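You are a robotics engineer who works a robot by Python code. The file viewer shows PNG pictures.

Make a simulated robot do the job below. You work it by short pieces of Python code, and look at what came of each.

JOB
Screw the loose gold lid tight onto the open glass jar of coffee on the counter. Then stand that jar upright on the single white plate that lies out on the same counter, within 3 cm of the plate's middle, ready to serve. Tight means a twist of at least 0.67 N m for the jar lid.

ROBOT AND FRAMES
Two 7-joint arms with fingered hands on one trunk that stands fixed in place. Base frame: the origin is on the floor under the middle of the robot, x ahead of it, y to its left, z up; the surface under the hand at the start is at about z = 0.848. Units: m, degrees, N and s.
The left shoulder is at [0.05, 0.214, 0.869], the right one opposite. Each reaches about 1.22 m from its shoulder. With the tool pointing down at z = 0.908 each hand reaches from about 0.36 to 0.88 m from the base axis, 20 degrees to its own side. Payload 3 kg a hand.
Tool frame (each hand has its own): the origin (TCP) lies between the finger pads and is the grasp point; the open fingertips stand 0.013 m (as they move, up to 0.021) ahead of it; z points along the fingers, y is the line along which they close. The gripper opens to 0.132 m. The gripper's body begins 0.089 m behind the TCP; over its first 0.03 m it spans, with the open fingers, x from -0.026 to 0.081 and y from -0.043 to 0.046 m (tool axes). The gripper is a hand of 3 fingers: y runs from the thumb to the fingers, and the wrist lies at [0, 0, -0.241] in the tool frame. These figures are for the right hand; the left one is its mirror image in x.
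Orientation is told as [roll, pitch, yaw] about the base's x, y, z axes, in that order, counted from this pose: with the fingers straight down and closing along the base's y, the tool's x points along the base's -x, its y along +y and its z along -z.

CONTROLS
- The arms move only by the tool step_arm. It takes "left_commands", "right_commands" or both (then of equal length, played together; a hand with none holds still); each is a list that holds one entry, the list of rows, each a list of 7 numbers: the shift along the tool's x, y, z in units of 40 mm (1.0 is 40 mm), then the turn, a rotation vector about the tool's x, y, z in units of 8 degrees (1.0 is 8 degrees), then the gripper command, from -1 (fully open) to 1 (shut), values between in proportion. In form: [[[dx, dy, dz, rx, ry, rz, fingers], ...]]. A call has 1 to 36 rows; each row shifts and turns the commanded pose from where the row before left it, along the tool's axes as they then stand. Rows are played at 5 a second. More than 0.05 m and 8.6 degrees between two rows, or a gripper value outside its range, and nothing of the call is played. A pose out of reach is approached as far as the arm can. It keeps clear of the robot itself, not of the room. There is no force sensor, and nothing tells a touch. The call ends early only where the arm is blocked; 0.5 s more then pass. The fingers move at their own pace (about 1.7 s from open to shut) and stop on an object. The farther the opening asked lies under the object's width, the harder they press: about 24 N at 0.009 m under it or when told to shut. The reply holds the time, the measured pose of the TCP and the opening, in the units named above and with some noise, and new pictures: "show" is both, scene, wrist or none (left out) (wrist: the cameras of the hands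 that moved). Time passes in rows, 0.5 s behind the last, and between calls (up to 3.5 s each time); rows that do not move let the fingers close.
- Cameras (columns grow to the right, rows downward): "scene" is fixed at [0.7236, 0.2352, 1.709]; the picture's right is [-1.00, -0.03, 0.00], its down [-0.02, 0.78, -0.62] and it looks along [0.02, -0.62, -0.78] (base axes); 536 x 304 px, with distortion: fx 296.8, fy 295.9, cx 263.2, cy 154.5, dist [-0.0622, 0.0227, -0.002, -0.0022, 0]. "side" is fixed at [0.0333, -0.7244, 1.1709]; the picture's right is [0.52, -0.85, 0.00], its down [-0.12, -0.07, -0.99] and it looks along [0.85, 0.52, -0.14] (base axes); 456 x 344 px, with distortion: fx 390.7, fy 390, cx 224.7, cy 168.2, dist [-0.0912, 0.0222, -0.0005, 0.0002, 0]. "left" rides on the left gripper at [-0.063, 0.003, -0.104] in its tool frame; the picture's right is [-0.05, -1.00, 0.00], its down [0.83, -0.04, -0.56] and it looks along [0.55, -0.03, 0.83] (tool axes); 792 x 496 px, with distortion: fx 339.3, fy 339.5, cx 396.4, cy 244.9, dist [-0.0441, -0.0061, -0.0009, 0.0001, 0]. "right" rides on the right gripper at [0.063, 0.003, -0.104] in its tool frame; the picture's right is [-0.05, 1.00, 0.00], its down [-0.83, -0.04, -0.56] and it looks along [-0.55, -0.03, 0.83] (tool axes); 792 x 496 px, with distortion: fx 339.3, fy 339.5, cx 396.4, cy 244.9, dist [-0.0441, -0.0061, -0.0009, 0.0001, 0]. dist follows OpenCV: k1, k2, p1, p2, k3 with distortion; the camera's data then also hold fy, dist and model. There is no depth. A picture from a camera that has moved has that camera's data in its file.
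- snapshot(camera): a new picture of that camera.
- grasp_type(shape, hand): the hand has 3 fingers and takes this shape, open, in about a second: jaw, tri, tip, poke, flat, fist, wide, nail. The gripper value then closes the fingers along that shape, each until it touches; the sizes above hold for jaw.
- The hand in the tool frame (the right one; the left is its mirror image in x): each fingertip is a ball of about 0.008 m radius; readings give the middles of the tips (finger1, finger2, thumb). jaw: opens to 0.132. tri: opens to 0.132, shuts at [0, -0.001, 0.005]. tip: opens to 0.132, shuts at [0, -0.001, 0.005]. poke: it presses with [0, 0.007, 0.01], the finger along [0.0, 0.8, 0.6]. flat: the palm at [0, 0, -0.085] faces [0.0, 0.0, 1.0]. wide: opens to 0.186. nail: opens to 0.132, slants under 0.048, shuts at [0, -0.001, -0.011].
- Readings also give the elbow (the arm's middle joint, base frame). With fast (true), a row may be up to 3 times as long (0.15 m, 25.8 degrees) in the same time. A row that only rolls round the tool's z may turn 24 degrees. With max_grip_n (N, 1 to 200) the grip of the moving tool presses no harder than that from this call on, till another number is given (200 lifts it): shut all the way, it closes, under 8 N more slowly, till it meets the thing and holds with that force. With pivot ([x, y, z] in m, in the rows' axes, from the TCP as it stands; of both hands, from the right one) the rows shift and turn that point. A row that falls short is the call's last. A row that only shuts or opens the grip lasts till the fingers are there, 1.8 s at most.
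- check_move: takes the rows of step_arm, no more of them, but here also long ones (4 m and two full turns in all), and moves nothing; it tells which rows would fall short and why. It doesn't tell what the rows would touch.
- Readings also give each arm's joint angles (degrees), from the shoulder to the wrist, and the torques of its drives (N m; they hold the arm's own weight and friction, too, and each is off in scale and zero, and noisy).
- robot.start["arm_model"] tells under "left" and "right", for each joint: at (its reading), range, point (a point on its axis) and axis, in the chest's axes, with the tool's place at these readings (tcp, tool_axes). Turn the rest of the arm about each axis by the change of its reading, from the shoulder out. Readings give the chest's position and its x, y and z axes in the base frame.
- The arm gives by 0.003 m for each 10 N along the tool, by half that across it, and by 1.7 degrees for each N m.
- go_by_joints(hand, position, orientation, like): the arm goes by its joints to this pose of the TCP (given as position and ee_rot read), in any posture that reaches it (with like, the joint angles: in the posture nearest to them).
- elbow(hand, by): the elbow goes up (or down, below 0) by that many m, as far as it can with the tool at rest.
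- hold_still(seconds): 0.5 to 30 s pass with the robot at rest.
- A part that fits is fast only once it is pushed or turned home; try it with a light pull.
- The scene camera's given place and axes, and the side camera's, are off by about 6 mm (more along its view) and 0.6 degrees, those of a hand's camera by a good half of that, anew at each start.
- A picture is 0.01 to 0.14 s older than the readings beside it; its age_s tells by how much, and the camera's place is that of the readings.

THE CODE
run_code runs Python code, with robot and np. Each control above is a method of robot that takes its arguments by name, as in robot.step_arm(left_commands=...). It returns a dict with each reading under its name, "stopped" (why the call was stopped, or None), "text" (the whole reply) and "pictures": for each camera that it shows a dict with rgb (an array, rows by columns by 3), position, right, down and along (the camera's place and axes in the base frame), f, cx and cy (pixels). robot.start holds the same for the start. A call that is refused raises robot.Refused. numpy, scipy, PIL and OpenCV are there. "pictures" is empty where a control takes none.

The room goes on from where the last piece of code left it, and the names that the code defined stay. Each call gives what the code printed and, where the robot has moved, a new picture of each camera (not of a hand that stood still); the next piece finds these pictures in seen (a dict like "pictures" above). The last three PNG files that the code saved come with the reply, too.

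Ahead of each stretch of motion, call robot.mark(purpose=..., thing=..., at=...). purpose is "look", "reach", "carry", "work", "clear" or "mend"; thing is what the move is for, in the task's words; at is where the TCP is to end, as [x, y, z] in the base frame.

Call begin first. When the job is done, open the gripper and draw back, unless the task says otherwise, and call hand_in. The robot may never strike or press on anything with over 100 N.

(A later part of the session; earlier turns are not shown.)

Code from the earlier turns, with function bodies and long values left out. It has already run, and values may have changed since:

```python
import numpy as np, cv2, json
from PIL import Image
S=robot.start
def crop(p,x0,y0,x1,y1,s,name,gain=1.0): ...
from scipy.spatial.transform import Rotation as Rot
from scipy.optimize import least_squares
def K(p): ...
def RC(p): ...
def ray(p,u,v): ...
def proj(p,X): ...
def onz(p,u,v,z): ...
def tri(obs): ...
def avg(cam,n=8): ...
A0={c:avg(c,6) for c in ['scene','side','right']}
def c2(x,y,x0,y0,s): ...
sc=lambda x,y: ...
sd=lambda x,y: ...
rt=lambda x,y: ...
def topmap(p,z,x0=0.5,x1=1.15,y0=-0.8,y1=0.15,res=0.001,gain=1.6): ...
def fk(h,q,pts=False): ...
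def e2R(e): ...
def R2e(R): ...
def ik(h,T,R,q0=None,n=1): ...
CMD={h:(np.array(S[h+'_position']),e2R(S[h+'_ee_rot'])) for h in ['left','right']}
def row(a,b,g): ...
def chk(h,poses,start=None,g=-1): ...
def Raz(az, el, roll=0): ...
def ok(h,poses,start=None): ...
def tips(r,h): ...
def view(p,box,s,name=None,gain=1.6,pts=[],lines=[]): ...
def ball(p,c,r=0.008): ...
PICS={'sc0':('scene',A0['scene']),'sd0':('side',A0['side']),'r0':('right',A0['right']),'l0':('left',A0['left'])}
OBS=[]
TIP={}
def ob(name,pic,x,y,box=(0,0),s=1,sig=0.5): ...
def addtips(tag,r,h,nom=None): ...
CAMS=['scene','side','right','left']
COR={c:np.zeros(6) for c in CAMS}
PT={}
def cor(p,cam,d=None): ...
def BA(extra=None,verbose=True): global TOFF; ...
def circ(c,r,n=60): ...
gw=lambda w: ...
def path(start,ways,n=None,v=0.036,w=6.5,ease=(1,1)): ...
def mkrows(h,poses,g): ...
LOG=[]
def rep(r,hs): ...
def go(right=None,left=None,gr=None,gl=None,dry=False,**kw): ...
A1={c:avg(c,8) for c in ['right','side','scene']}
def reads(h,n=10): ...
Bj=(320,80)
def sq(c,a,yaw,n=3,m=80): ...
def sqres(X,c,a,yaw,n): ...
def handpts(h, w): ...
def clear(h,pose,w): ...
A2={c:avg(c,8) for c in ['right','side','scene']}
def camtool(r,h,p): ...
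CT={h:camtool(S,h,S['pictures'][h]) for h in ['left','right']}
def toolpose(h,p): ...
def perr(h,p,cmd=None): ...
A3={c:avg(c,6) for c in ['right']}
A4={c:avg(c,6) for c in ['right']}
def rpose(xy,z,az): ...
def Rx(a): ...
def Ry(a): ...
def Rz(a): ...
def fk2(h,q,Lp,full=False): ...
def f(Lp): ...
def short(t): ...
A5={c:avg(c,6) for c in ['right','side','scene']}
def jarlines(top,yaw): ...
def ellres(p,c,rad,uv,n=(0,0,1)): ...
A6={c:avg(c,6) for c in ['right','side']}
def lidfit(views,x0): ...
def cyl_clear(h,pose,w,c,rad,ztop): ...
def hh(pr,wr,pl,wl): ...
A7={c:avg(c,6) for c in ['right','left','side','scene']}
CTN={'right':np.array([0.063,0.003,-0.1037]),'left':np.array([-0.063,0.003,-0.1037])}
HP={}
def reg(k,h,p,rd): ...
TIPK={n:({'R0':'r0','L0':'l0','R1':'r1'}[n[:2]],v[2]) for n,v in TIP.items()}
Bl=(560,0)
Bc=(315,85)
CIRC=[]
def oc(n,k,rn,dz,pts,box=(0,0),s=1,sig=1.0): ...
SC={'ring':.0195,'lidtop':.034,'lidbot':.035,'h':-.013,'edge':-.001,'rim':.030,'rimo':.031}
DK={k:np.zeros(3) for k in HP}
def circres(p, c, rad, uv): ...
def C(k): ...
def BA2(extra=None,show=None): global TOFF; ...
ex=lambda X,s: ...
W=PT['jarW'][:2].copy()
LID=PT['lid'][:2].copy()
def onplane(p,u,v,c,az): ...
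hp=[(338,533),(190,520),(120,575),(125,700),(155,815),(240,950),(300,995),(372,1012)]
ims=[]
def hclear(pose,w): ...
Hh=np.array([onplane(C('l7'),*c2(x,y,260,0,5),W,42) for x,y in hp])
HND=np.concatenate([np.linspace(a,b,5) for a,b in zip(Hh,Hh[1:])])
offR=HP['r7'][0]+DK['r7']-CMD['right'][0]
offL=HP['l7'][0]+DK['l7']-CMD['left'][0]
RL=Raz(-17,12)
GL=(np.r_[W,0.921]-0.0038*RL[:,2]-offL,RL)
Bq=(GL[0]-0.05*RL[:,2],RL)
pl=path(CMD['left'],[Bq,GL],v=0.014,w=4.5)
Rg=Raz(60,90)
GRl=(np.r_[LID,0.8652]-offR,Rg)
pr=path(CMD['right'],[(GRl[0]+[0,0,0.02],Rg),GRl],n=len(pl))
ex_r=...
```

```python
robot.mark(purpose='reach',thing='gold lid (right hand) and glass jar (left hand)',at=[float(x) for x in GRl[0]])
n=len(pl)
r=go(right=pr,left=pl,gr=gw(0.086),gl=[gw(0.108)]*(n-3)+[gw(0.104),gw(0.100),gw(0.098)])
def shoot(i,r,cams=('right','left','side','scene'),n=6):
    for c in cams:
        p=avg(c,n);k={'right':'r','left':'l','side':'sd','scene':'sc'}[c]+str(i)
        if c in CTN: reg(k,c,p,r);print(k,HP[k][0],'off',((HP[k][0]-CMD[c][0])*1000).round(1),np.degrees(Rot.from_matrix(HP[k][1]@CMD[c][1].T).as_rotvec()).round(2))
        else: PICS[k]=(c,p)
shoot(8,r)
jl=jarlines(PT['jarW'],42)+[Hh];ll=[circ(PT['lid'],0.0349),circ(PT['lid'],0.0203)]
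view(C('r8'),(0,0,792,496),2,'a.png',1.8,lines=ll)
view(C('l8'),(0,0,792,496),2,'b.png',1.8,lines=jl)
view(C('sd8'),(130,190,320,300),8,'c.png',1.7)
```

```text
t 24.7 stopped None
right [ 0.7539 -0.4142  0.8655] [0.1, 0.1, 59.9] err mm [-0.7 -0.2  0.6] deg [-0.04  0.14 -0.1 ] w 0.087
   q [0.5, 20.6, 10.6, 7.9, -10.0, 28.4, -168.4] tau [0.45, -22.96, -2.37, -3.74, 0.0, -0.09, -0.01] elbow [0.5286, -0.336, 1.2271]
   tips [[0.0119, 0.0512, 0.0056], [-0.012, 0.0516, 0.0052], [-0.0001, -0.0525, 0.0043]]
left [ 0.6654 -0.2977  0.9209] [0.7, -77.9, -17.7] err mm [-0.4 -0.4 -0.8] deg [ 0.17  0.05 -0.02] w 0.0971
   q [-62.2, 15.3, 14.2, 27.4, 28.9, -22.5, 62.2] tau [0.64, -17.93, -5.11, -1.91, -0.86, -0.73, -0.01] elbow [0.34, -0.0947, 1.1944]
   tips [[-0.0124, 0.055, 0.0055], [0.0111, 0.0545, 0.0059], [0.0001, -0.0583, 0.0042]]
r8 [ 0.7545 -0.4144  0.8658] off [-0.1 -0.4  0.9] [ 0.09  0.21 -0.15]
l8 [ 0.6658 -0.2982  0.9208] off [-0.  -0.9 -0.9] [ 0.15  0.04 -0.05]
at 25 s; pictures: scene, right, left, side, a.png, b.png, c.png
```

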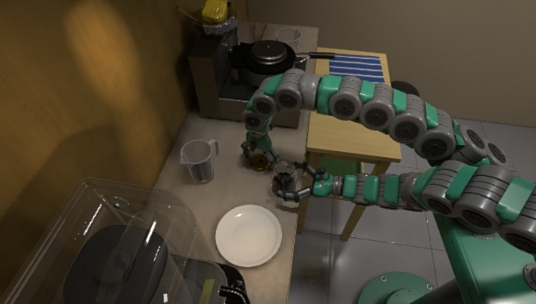

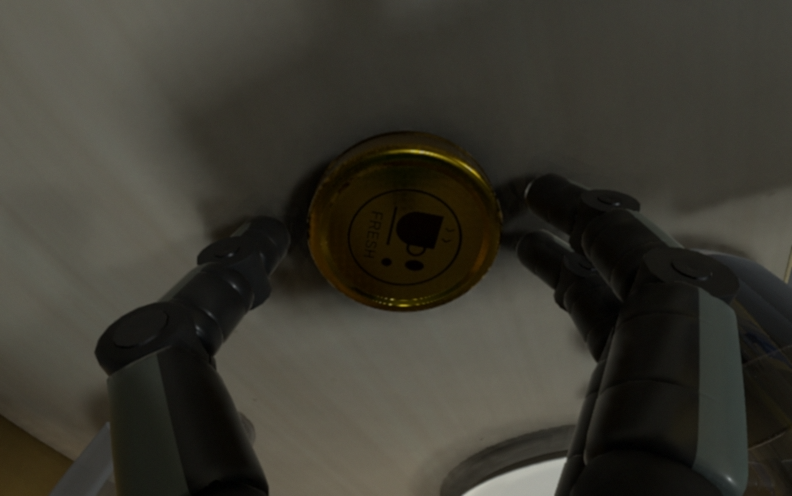

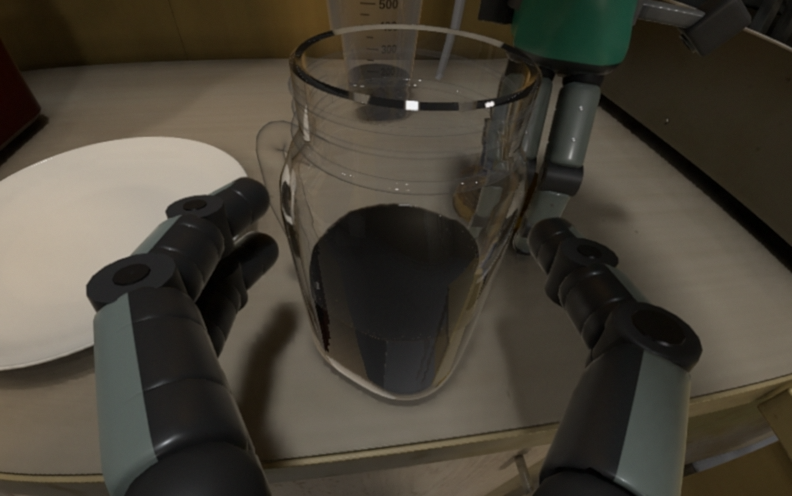

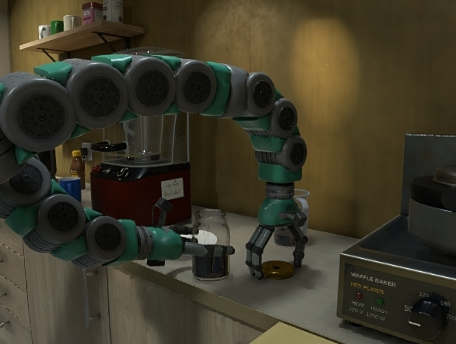

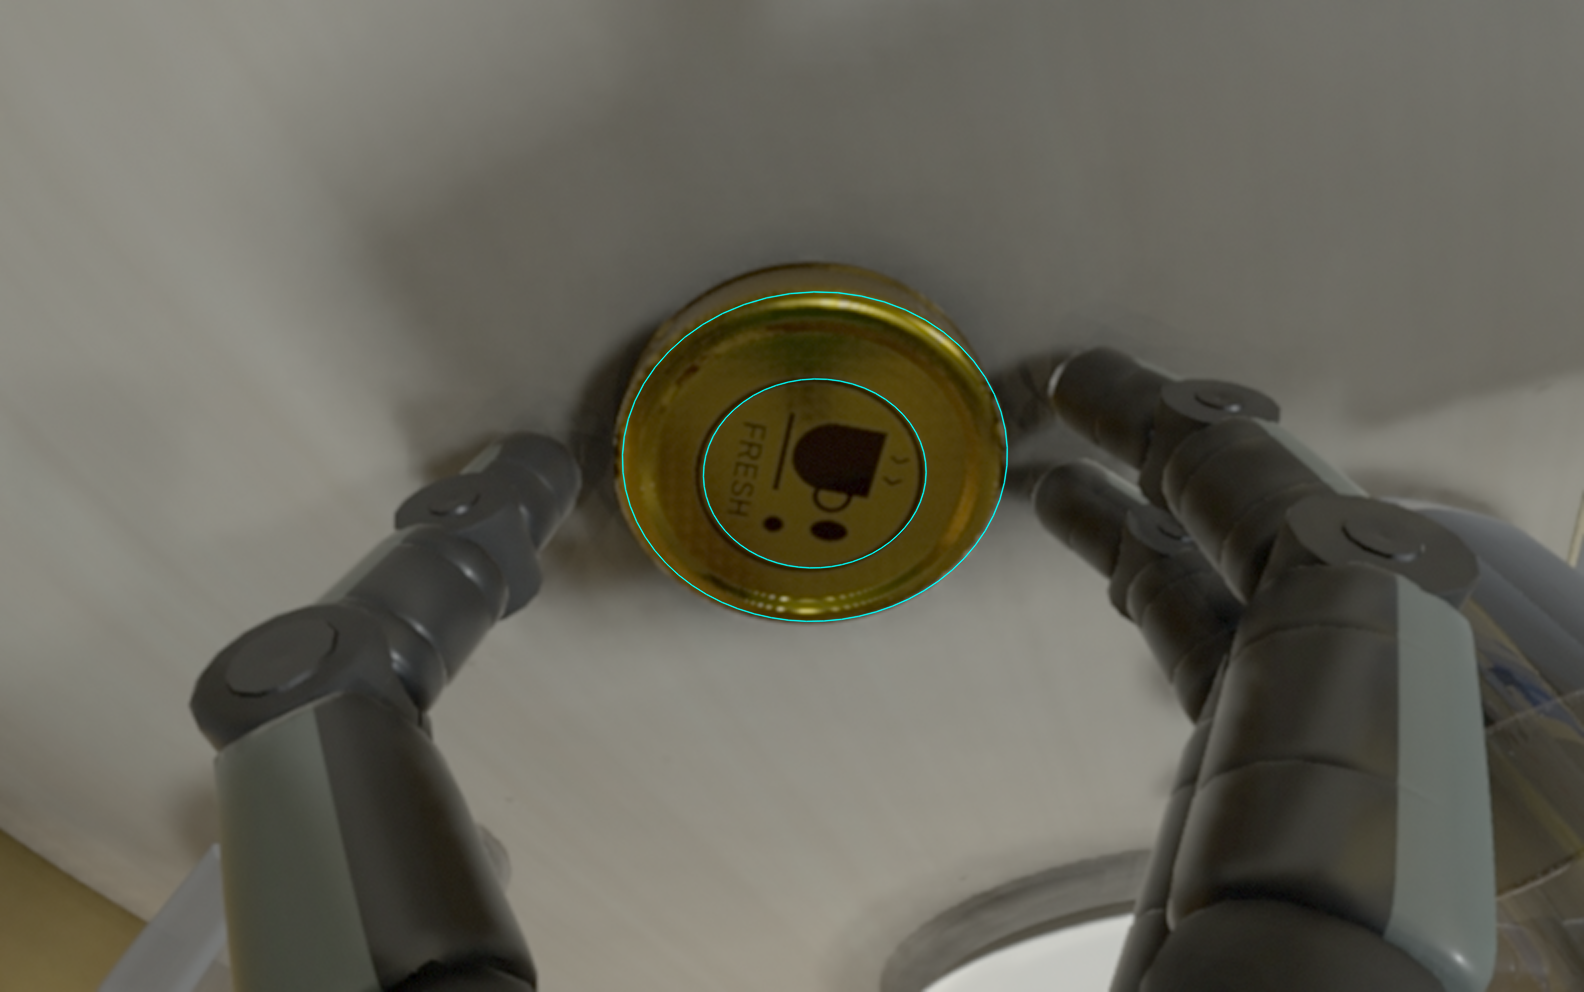

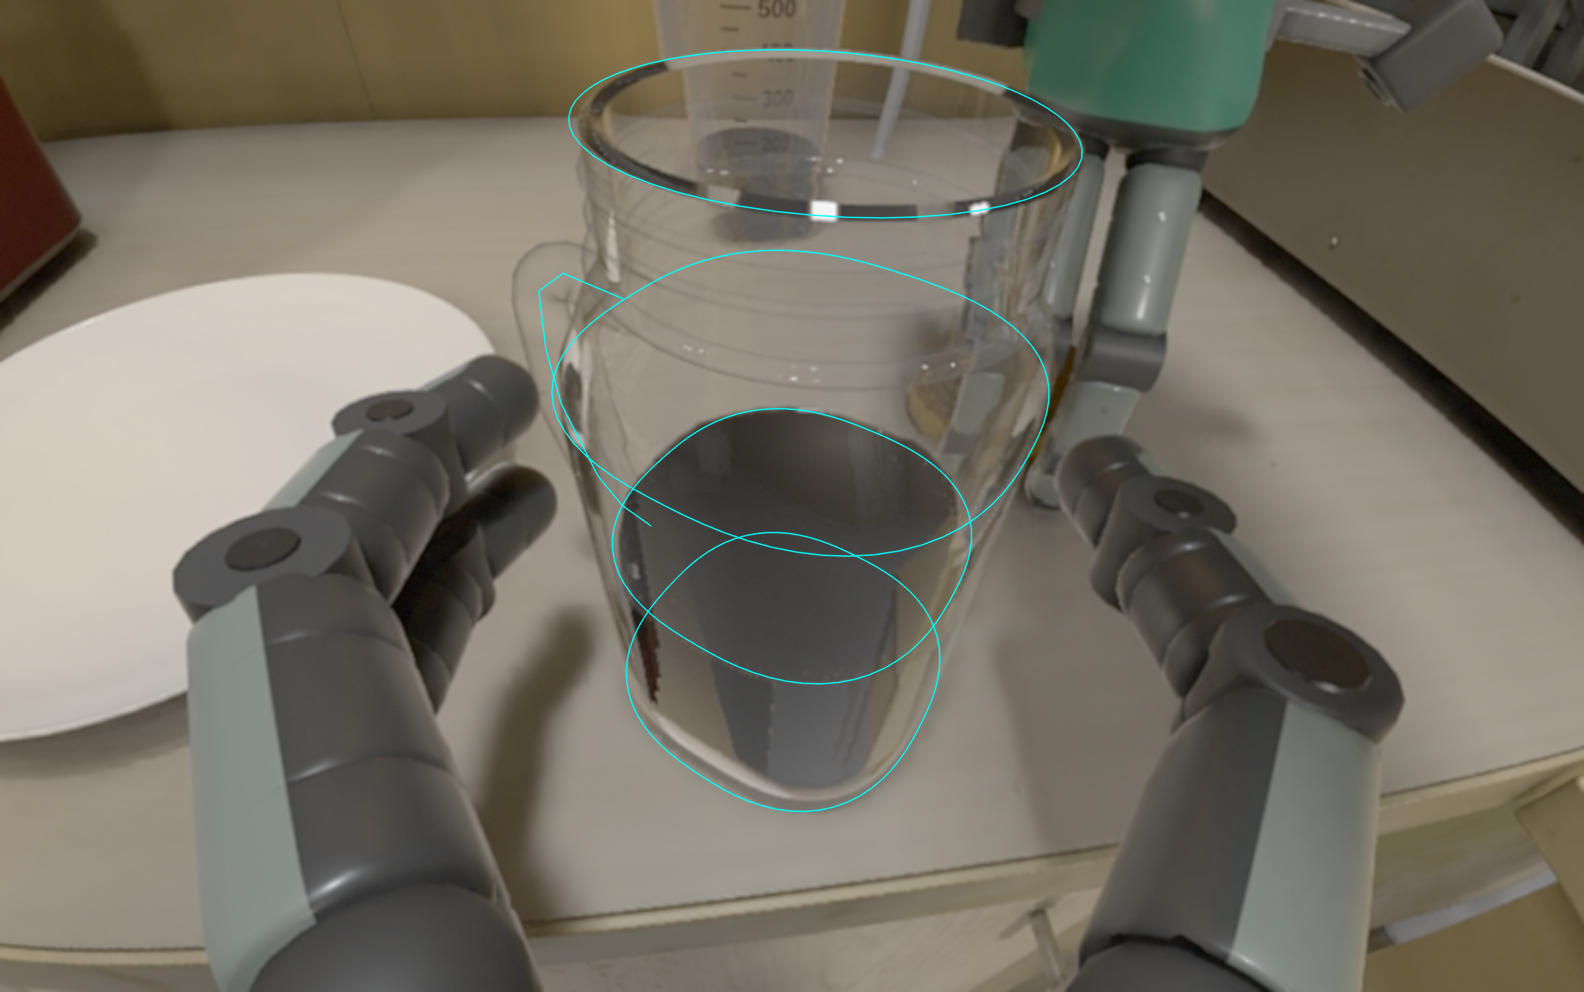

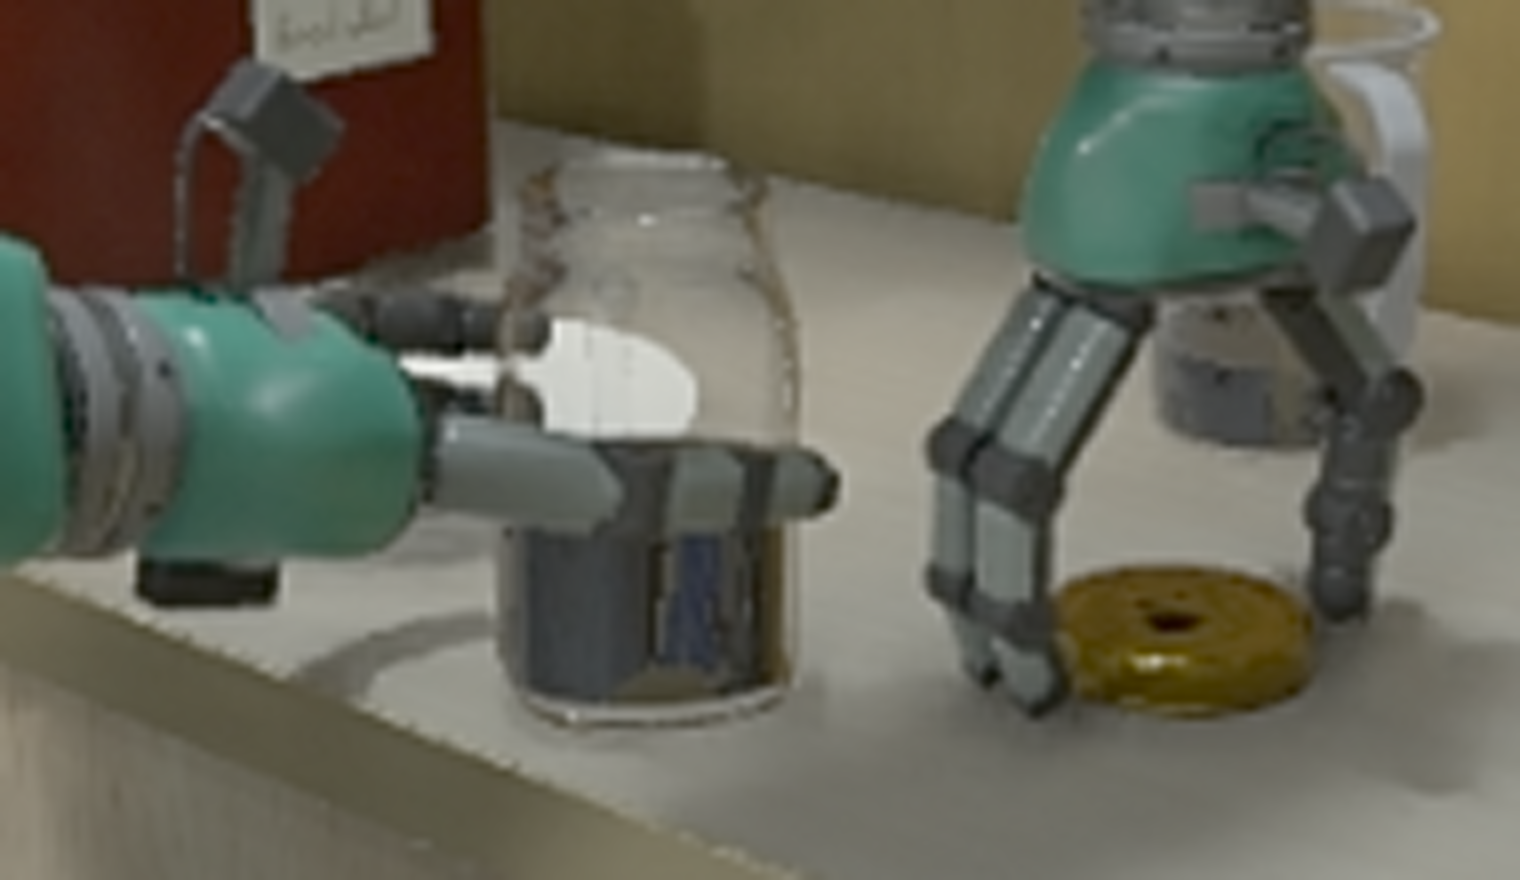

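```python
c=CMD['right'];d=(c[0]+[0.0007,0.0012,-0.0007],c[1]);cl=CMD['left'];dl=(cl[0]+0.0006*cl[1][:,2],cl[1])
r=go(right=[d,d,d,d],left=[dl]*4,gr=[gw(0.078),gw(0.069),gw(0.060),1.0],gl=[gw(0.088),gw(0.078),gw(0.068),1.0])
shoot(9,r,('right','left','side'))
view(C('r9'),(280,110,520,330),5,'a.png',2.0,lines=[circ(PT['lid'],0.0203)])
view(C('l9'),(260,0,570,250),5,'b.png',1.8,lines=[circ(PT['jarW'],0.0305)])
```

```text
t 26.7 stopped None
right [ 0.7551 -0.4132  0.8644] [0.2, 0.1, 59.9] err mm [-0.2 -0.4  0.2] deg [ 0.01  0.22 -0.1 ] w 0.0625
   q [0.4, 20.7, 10.6, 7.9, -9.8, 28.4, -168.3] tau [0.52, -22.62, -2.58, -3.59, -0.02, -0.07, 0.04] elbow [0.5305, -0.3376, 1.2259]
   tips [[0.0117, 0.0385, 0.0049], [-0.0119, 0.0394, 0.0053], [0.0003, -0.0408, 0.0045]]
left [ 0.6668 -0.2966  0.9207] [0.7, -77.9, -17.7] err mm [ 0.4  0.9 -0.8] deg [ 0.17  0.05 -0.02] w 0.0713
   q [-62.0, 15.3, 14.2, 27.3, 28.8, -22.5, 62.2] tau [1.23, -18.02, -4.06, -1.75, -0.52, -0.89, 0.01] elbow [0.3418, -0.0949, 1.1916]
   tips [[-0.0118, 0.0445, 0.0055], [0.0119, 0.0427, 0.0044], [-0.0001, -0.0458, 0.0042]]
r9 [ 0.7555 -0.4134  0.8647] off [ 0.2 -0.6  0.6] [-0.07  0.18 -0.07]
l9 [ 0.6671 -0.2974  0.9211] off [ 0.8  0.1 -0.5] [ 0.13 -0.    0.08]
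at 27 s; pictures: scene, right, left, side, a.png, b.png
```

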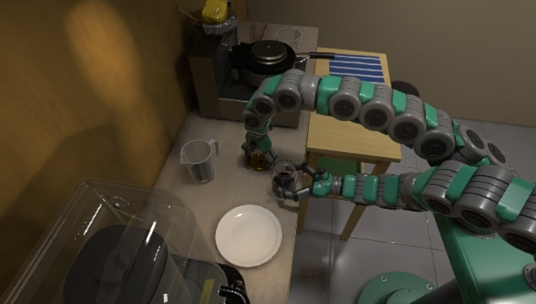

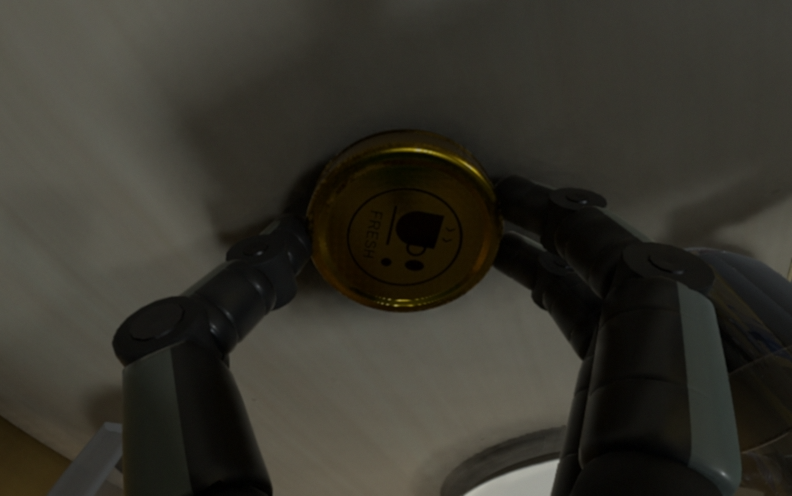

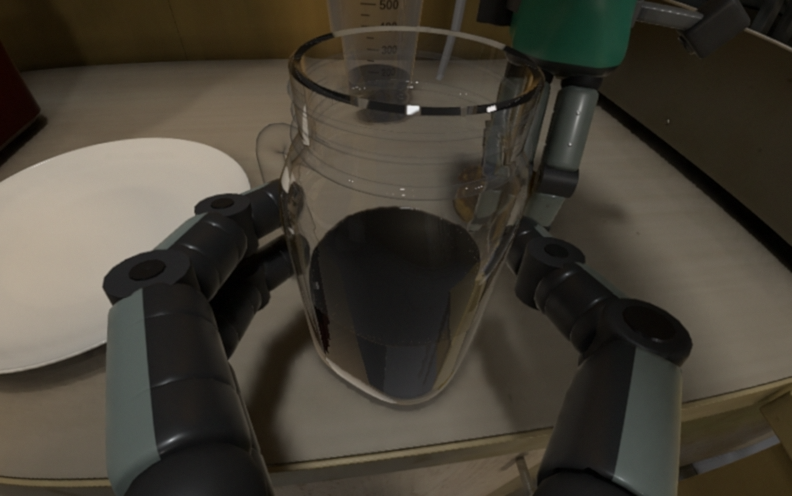

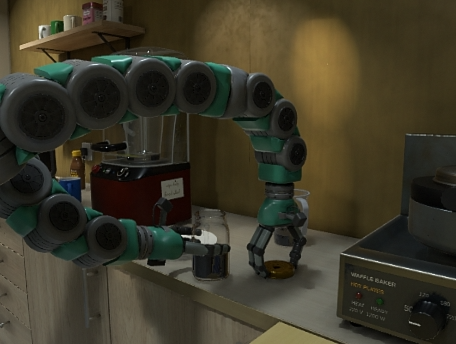

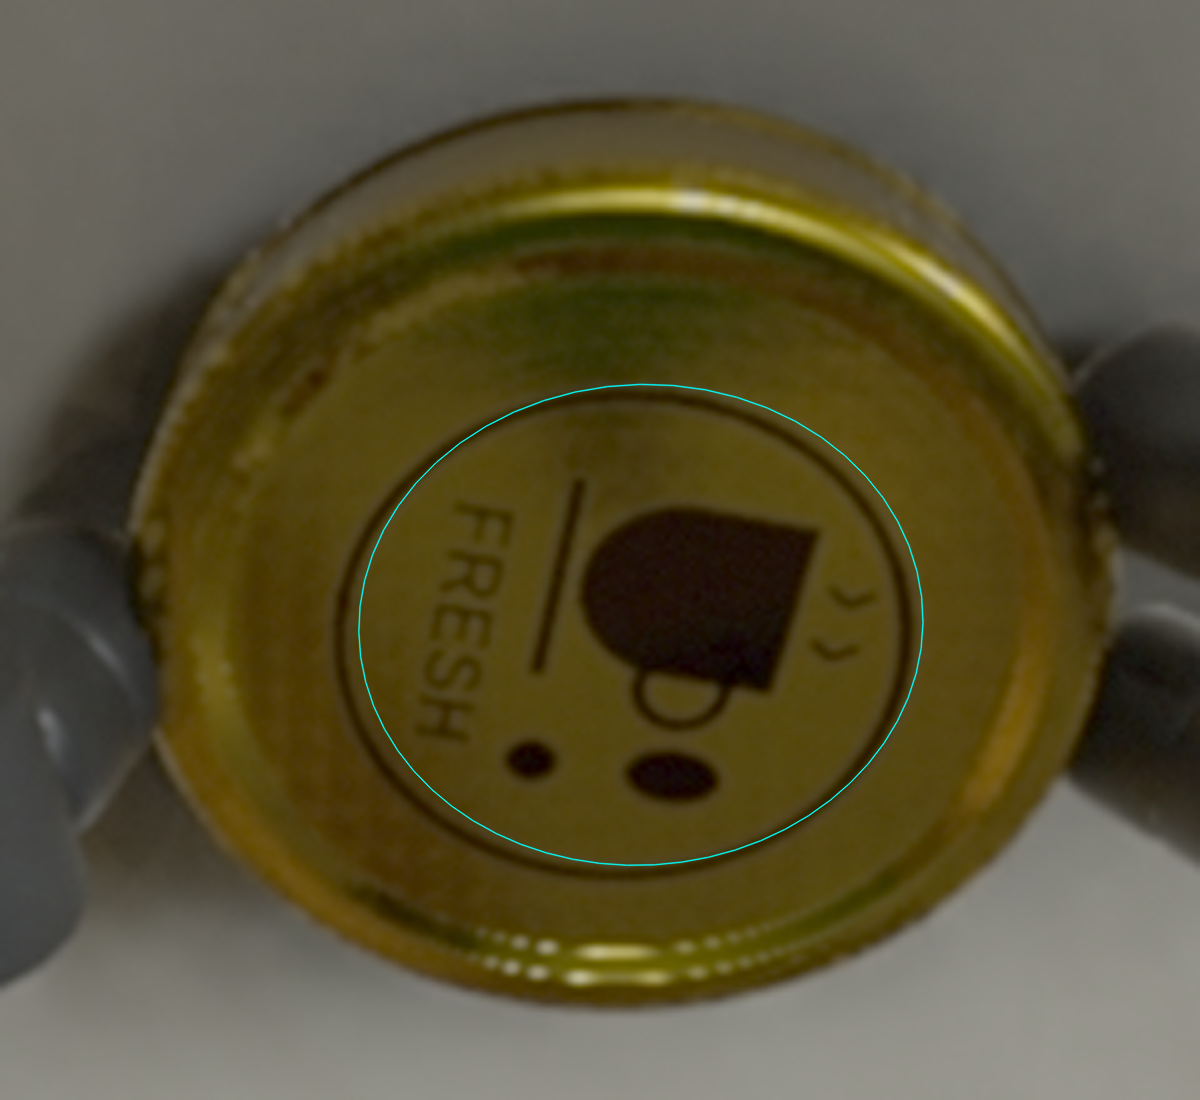

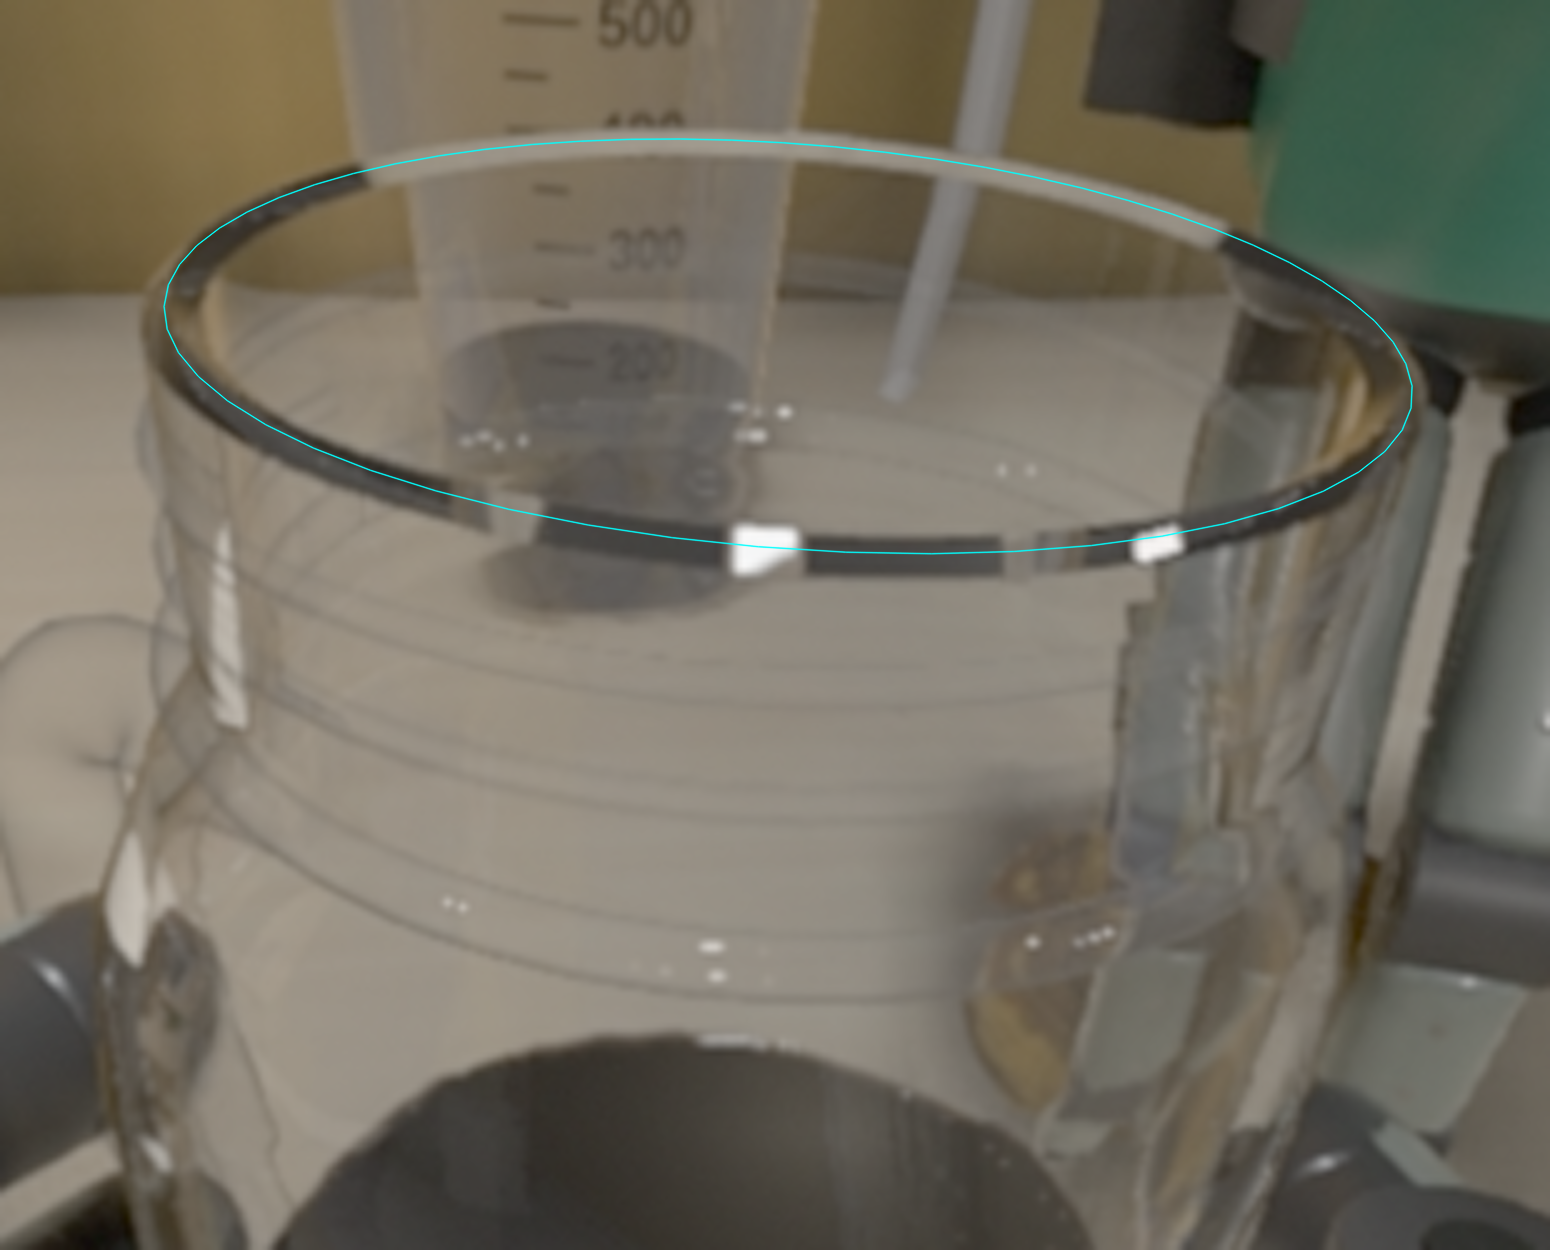

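```python
c=CMD['right'];offR=np.array([0.0001,-0.0003,0.0005]);LinR=np.array([-0.0008,-0.0002,0.0])
def lidpose(xy,z,az):
    R=Raz(az,90);return (np.r_[xy,z]-R@LinR-offR,R)
hov=lidpose(W,1.0025,62)
pr=path(c,[(c[0]+[-0.001,0.002,0.085],Raz(60,90)),(np.array([0.728,-0.378,1.008]),Raz(61,90)),(hov[0]+[0.012,-0.016,0.010],Raz(62,90)),hov],v=0.026)
def lidclear(p):
    dr=np.linalg.norm(p[0][:2]-W)-0.036-0.040;dz=p[0][2]-0.0145-0.983;return max(dr,dz)
print(len(pr),np.array([[cyl_clear('right',p,0.04,W,0.04,0.983),lidclear(p),hh(p,0.04,CMD['left'],0.045)] for p in pr]).min(0),ok('right',pr))
robot.mark(purpose='carry',thing='gold lid',at=[float(x) for x in lidpose(W,0.988,62)[0]])
r=go(right=pr)
shoot(10,r,('right','left','side'))
lt=HP['r10'][0]+HP['r10'][1]@(LinR+[0,0,0.0004])
L_=[circ(PT['jarW'],0.0305),circ(lt-[0,0,0.0132],0.036),circ(lt,0.0203)]
view(C('r10'),(280,80,520,330),5,'a.png',2.0,lines=L_)
view(C('l10'),(230,0,620,200),4,'b.png',1.8,lines=L_[:2])
view(C('sd10'),(170,170,250,250),12,'c.png',1.7)
```

```text
13 [0.0055 0.0045 0.0243] ok
t 29.6 stopped None
right [ 0.6692 -0.2993  1.0021] [-0.1, 0.1, 61.7] err mm [-0.6  0.4  0.1] deg [-0.14 -0.04 -0.3 ] w 0.0627
   q [-0.6, 12.2, 6.0, 14.7, -9.9, 28.1, -157.4] tau [0.27, -18.91, -1.8, -3.76, 0.1, -0.18, -0.03] elbow [0.4309, -0.2738, 1.3666]
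   tips [[0.0117, 0.0385, 0.0049], [-0.0119, 0.0394, 0.0053], [0.0003, -0.0408, 0.0045]]
r10 [ 0.6694 -0.2998  1.0014] off [-0.4 -0.1 -0.6] [-0.17 -0.   -0.27]
l10 [ 0.6671 -0.2971  0.9211] off [ 0.8  0.3 -0.5] [ 0.14 -0.    0.09]
at 30 s; pictures: scene, right, side, a.png, b.png, c.png
```

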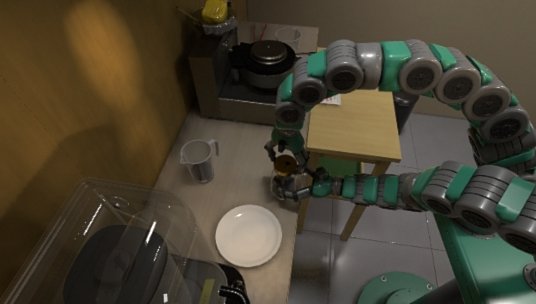

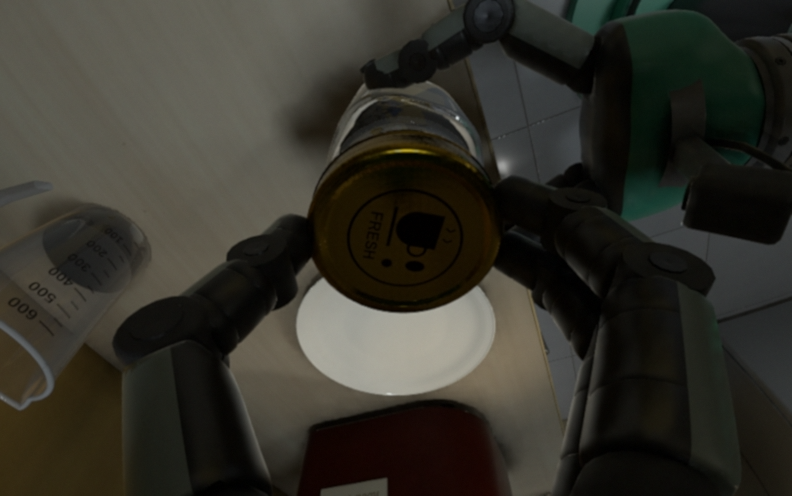

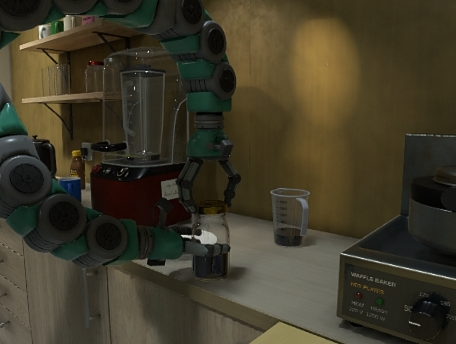

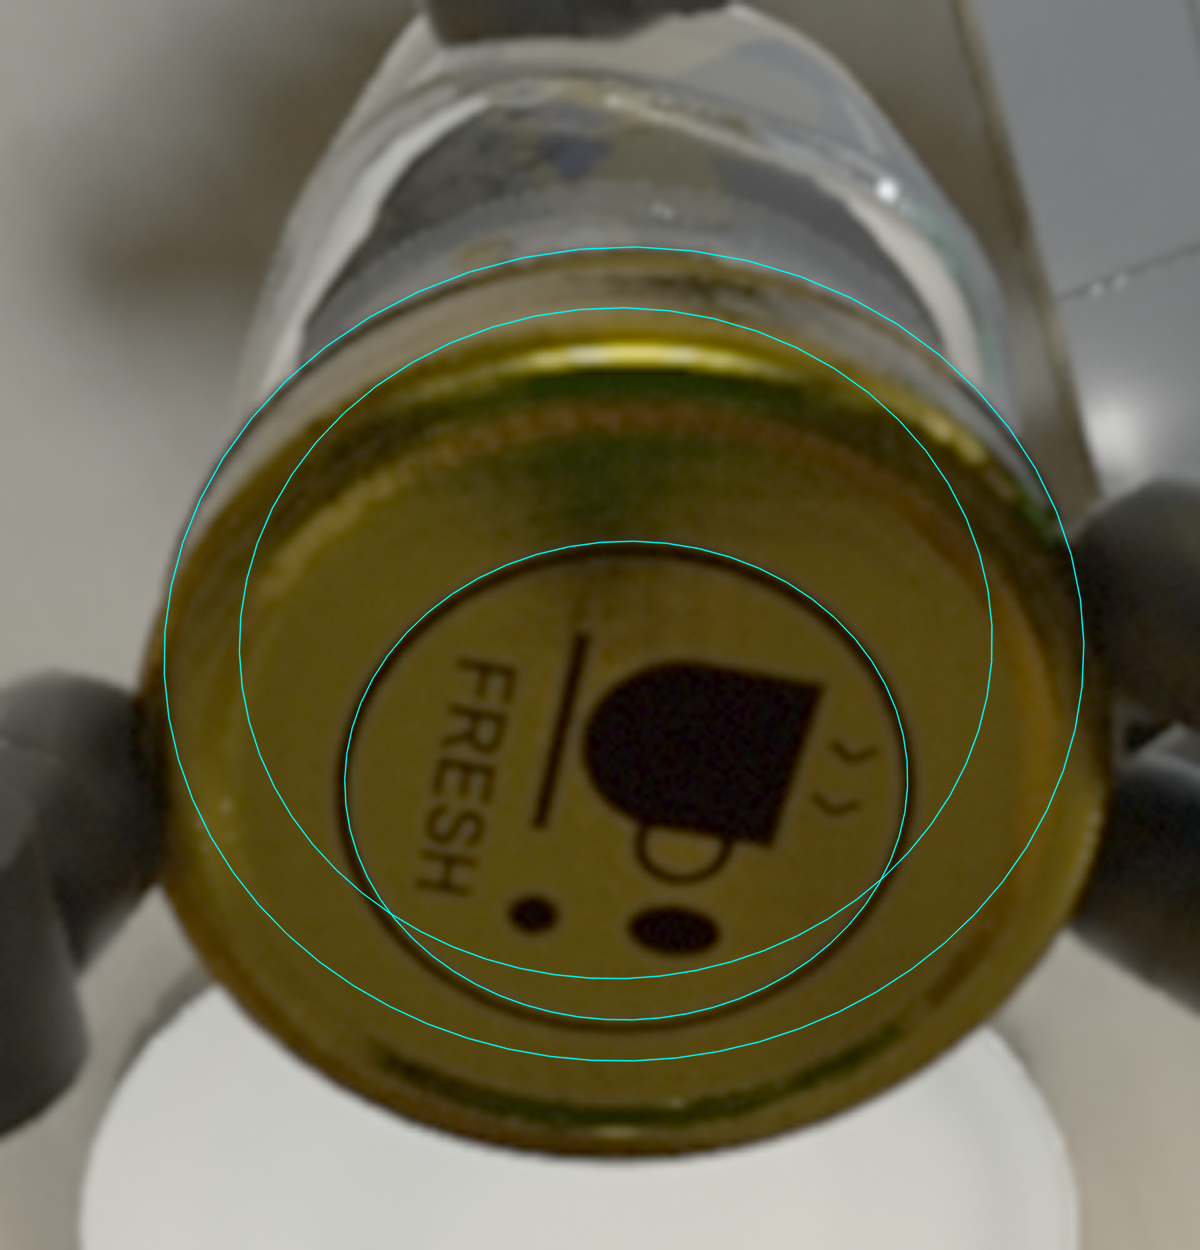

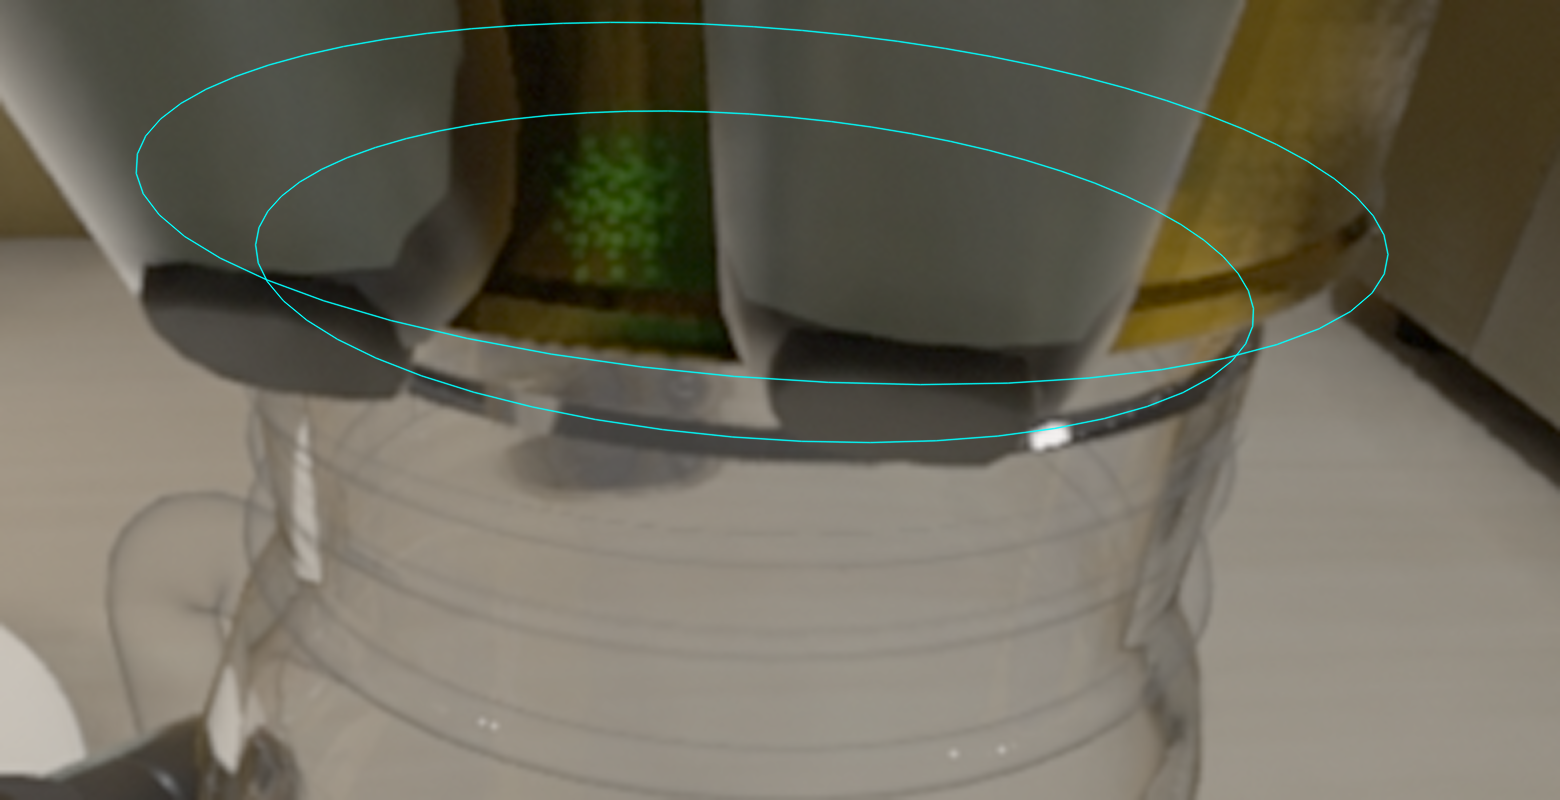

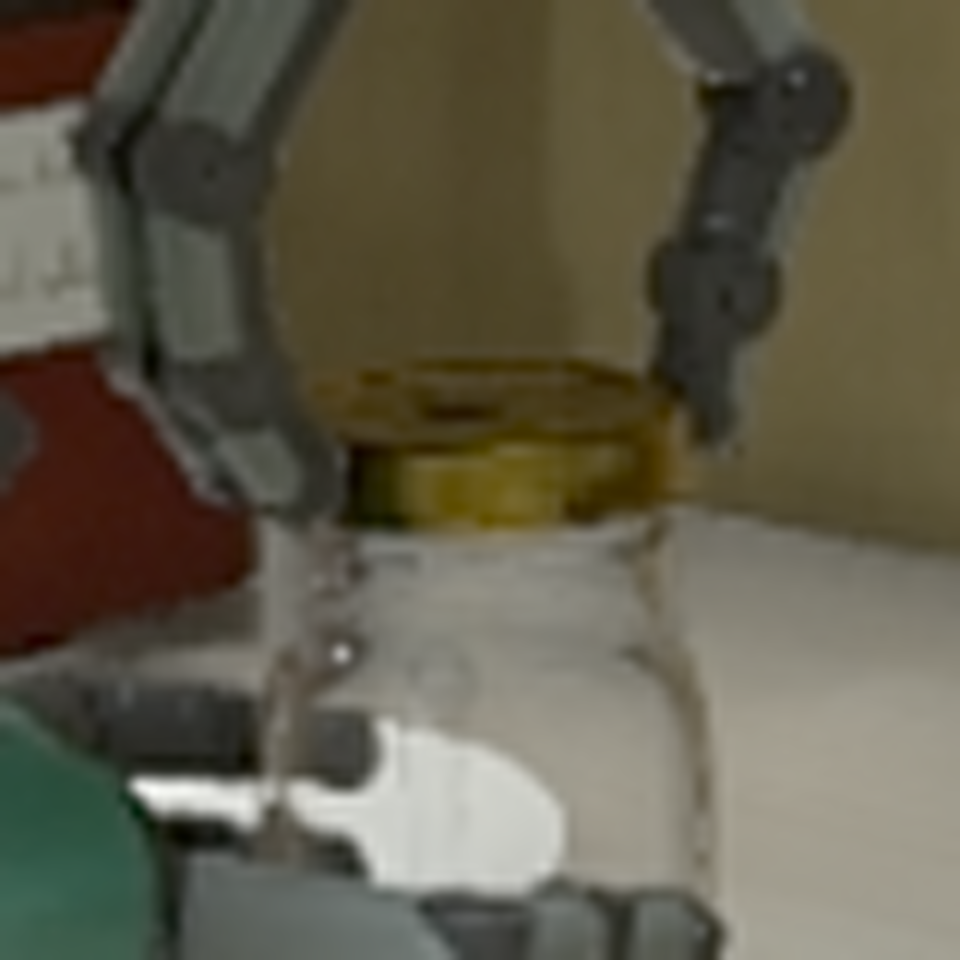

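```python
offR=np.array([-0.0003,-0.0001,0.0]);LinR=np.array([-0.0009,-0.0001,0.0])
tgt=lidpose(W,0.988,72)
robot.mark(purpose='carry',thing='gold lid',at=[float(x) for x in tgt[0]])
pr=[lidpose(W,z,az) for z,az in [(1.0005,65),(0.997,69),(0.9935,71.5),(0.991,72),(0.989,72),(0.988,72)]]
r=go(right=pr)
print(r['left_position'],r['left_joint torques']);print([l for l in r['text'].split('\n') if 'allow' in l])
shoot(11,r,('right','left','side'))
lt=HP['r11'][0]+HP['r11'][1]@(LinR+[0,0,0.0004])
L_=[circ(PT['jarW'],0.0305),circ(lt-[0,0,0.0132],0.036),circ(lt,0.0203)]
view(C('r11'),(280,80,520,330),4,'a.png',2.0,lines=L_[1:])
view(C('l11'),(230,0,620,200),4,'b.png',1.8,lines=L_[:2])
view(C('sd11'),(170,170,250,250),10,'c.png',1.7)
```

```text
t 31.2 stopped None
right [ 0.6708 -0.2994  0.9869] [0.1, 0.1, 71.9] err mm [ 0.4  0.8 -1.1] deg [-0.06  0.13 -0.1 ] w 0.0627
   q [-1.3, 12.3, 6.8, 15.0, -11.0, 27.5, -167.3] tau [0.38, -21.79, -2.24, -3.72, 0.06, 0.76, -0.03] elbow [0.4345, -0.2788, 1.3592]
   tips [[0.0117, 0.0385, 0.0049], [-0.0119, 0.0394, 0.0053], [0.0003, -0.0408, 0.0045]]
[0.6675, -0.2973, 0.9215] [0.57, -17.6, -4.56, -3.01, -0.72, -0.98, 0.0]
["right joints allow a turn about the tool's z of: [340.0, 0.0]"]
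r11 [ 0.6706 -0.2999  0.9872] off [ 0.2  0.2 -0.8] [-0.04  0.11 -0.14]
l11 [ 0.6675 -0.2974  0.9211] off [ 1.2  0.  -0.4] [0.13 0.04 0.09]
at 31 s; pictures: scene, right, side, a.png, b.png, c.png
```

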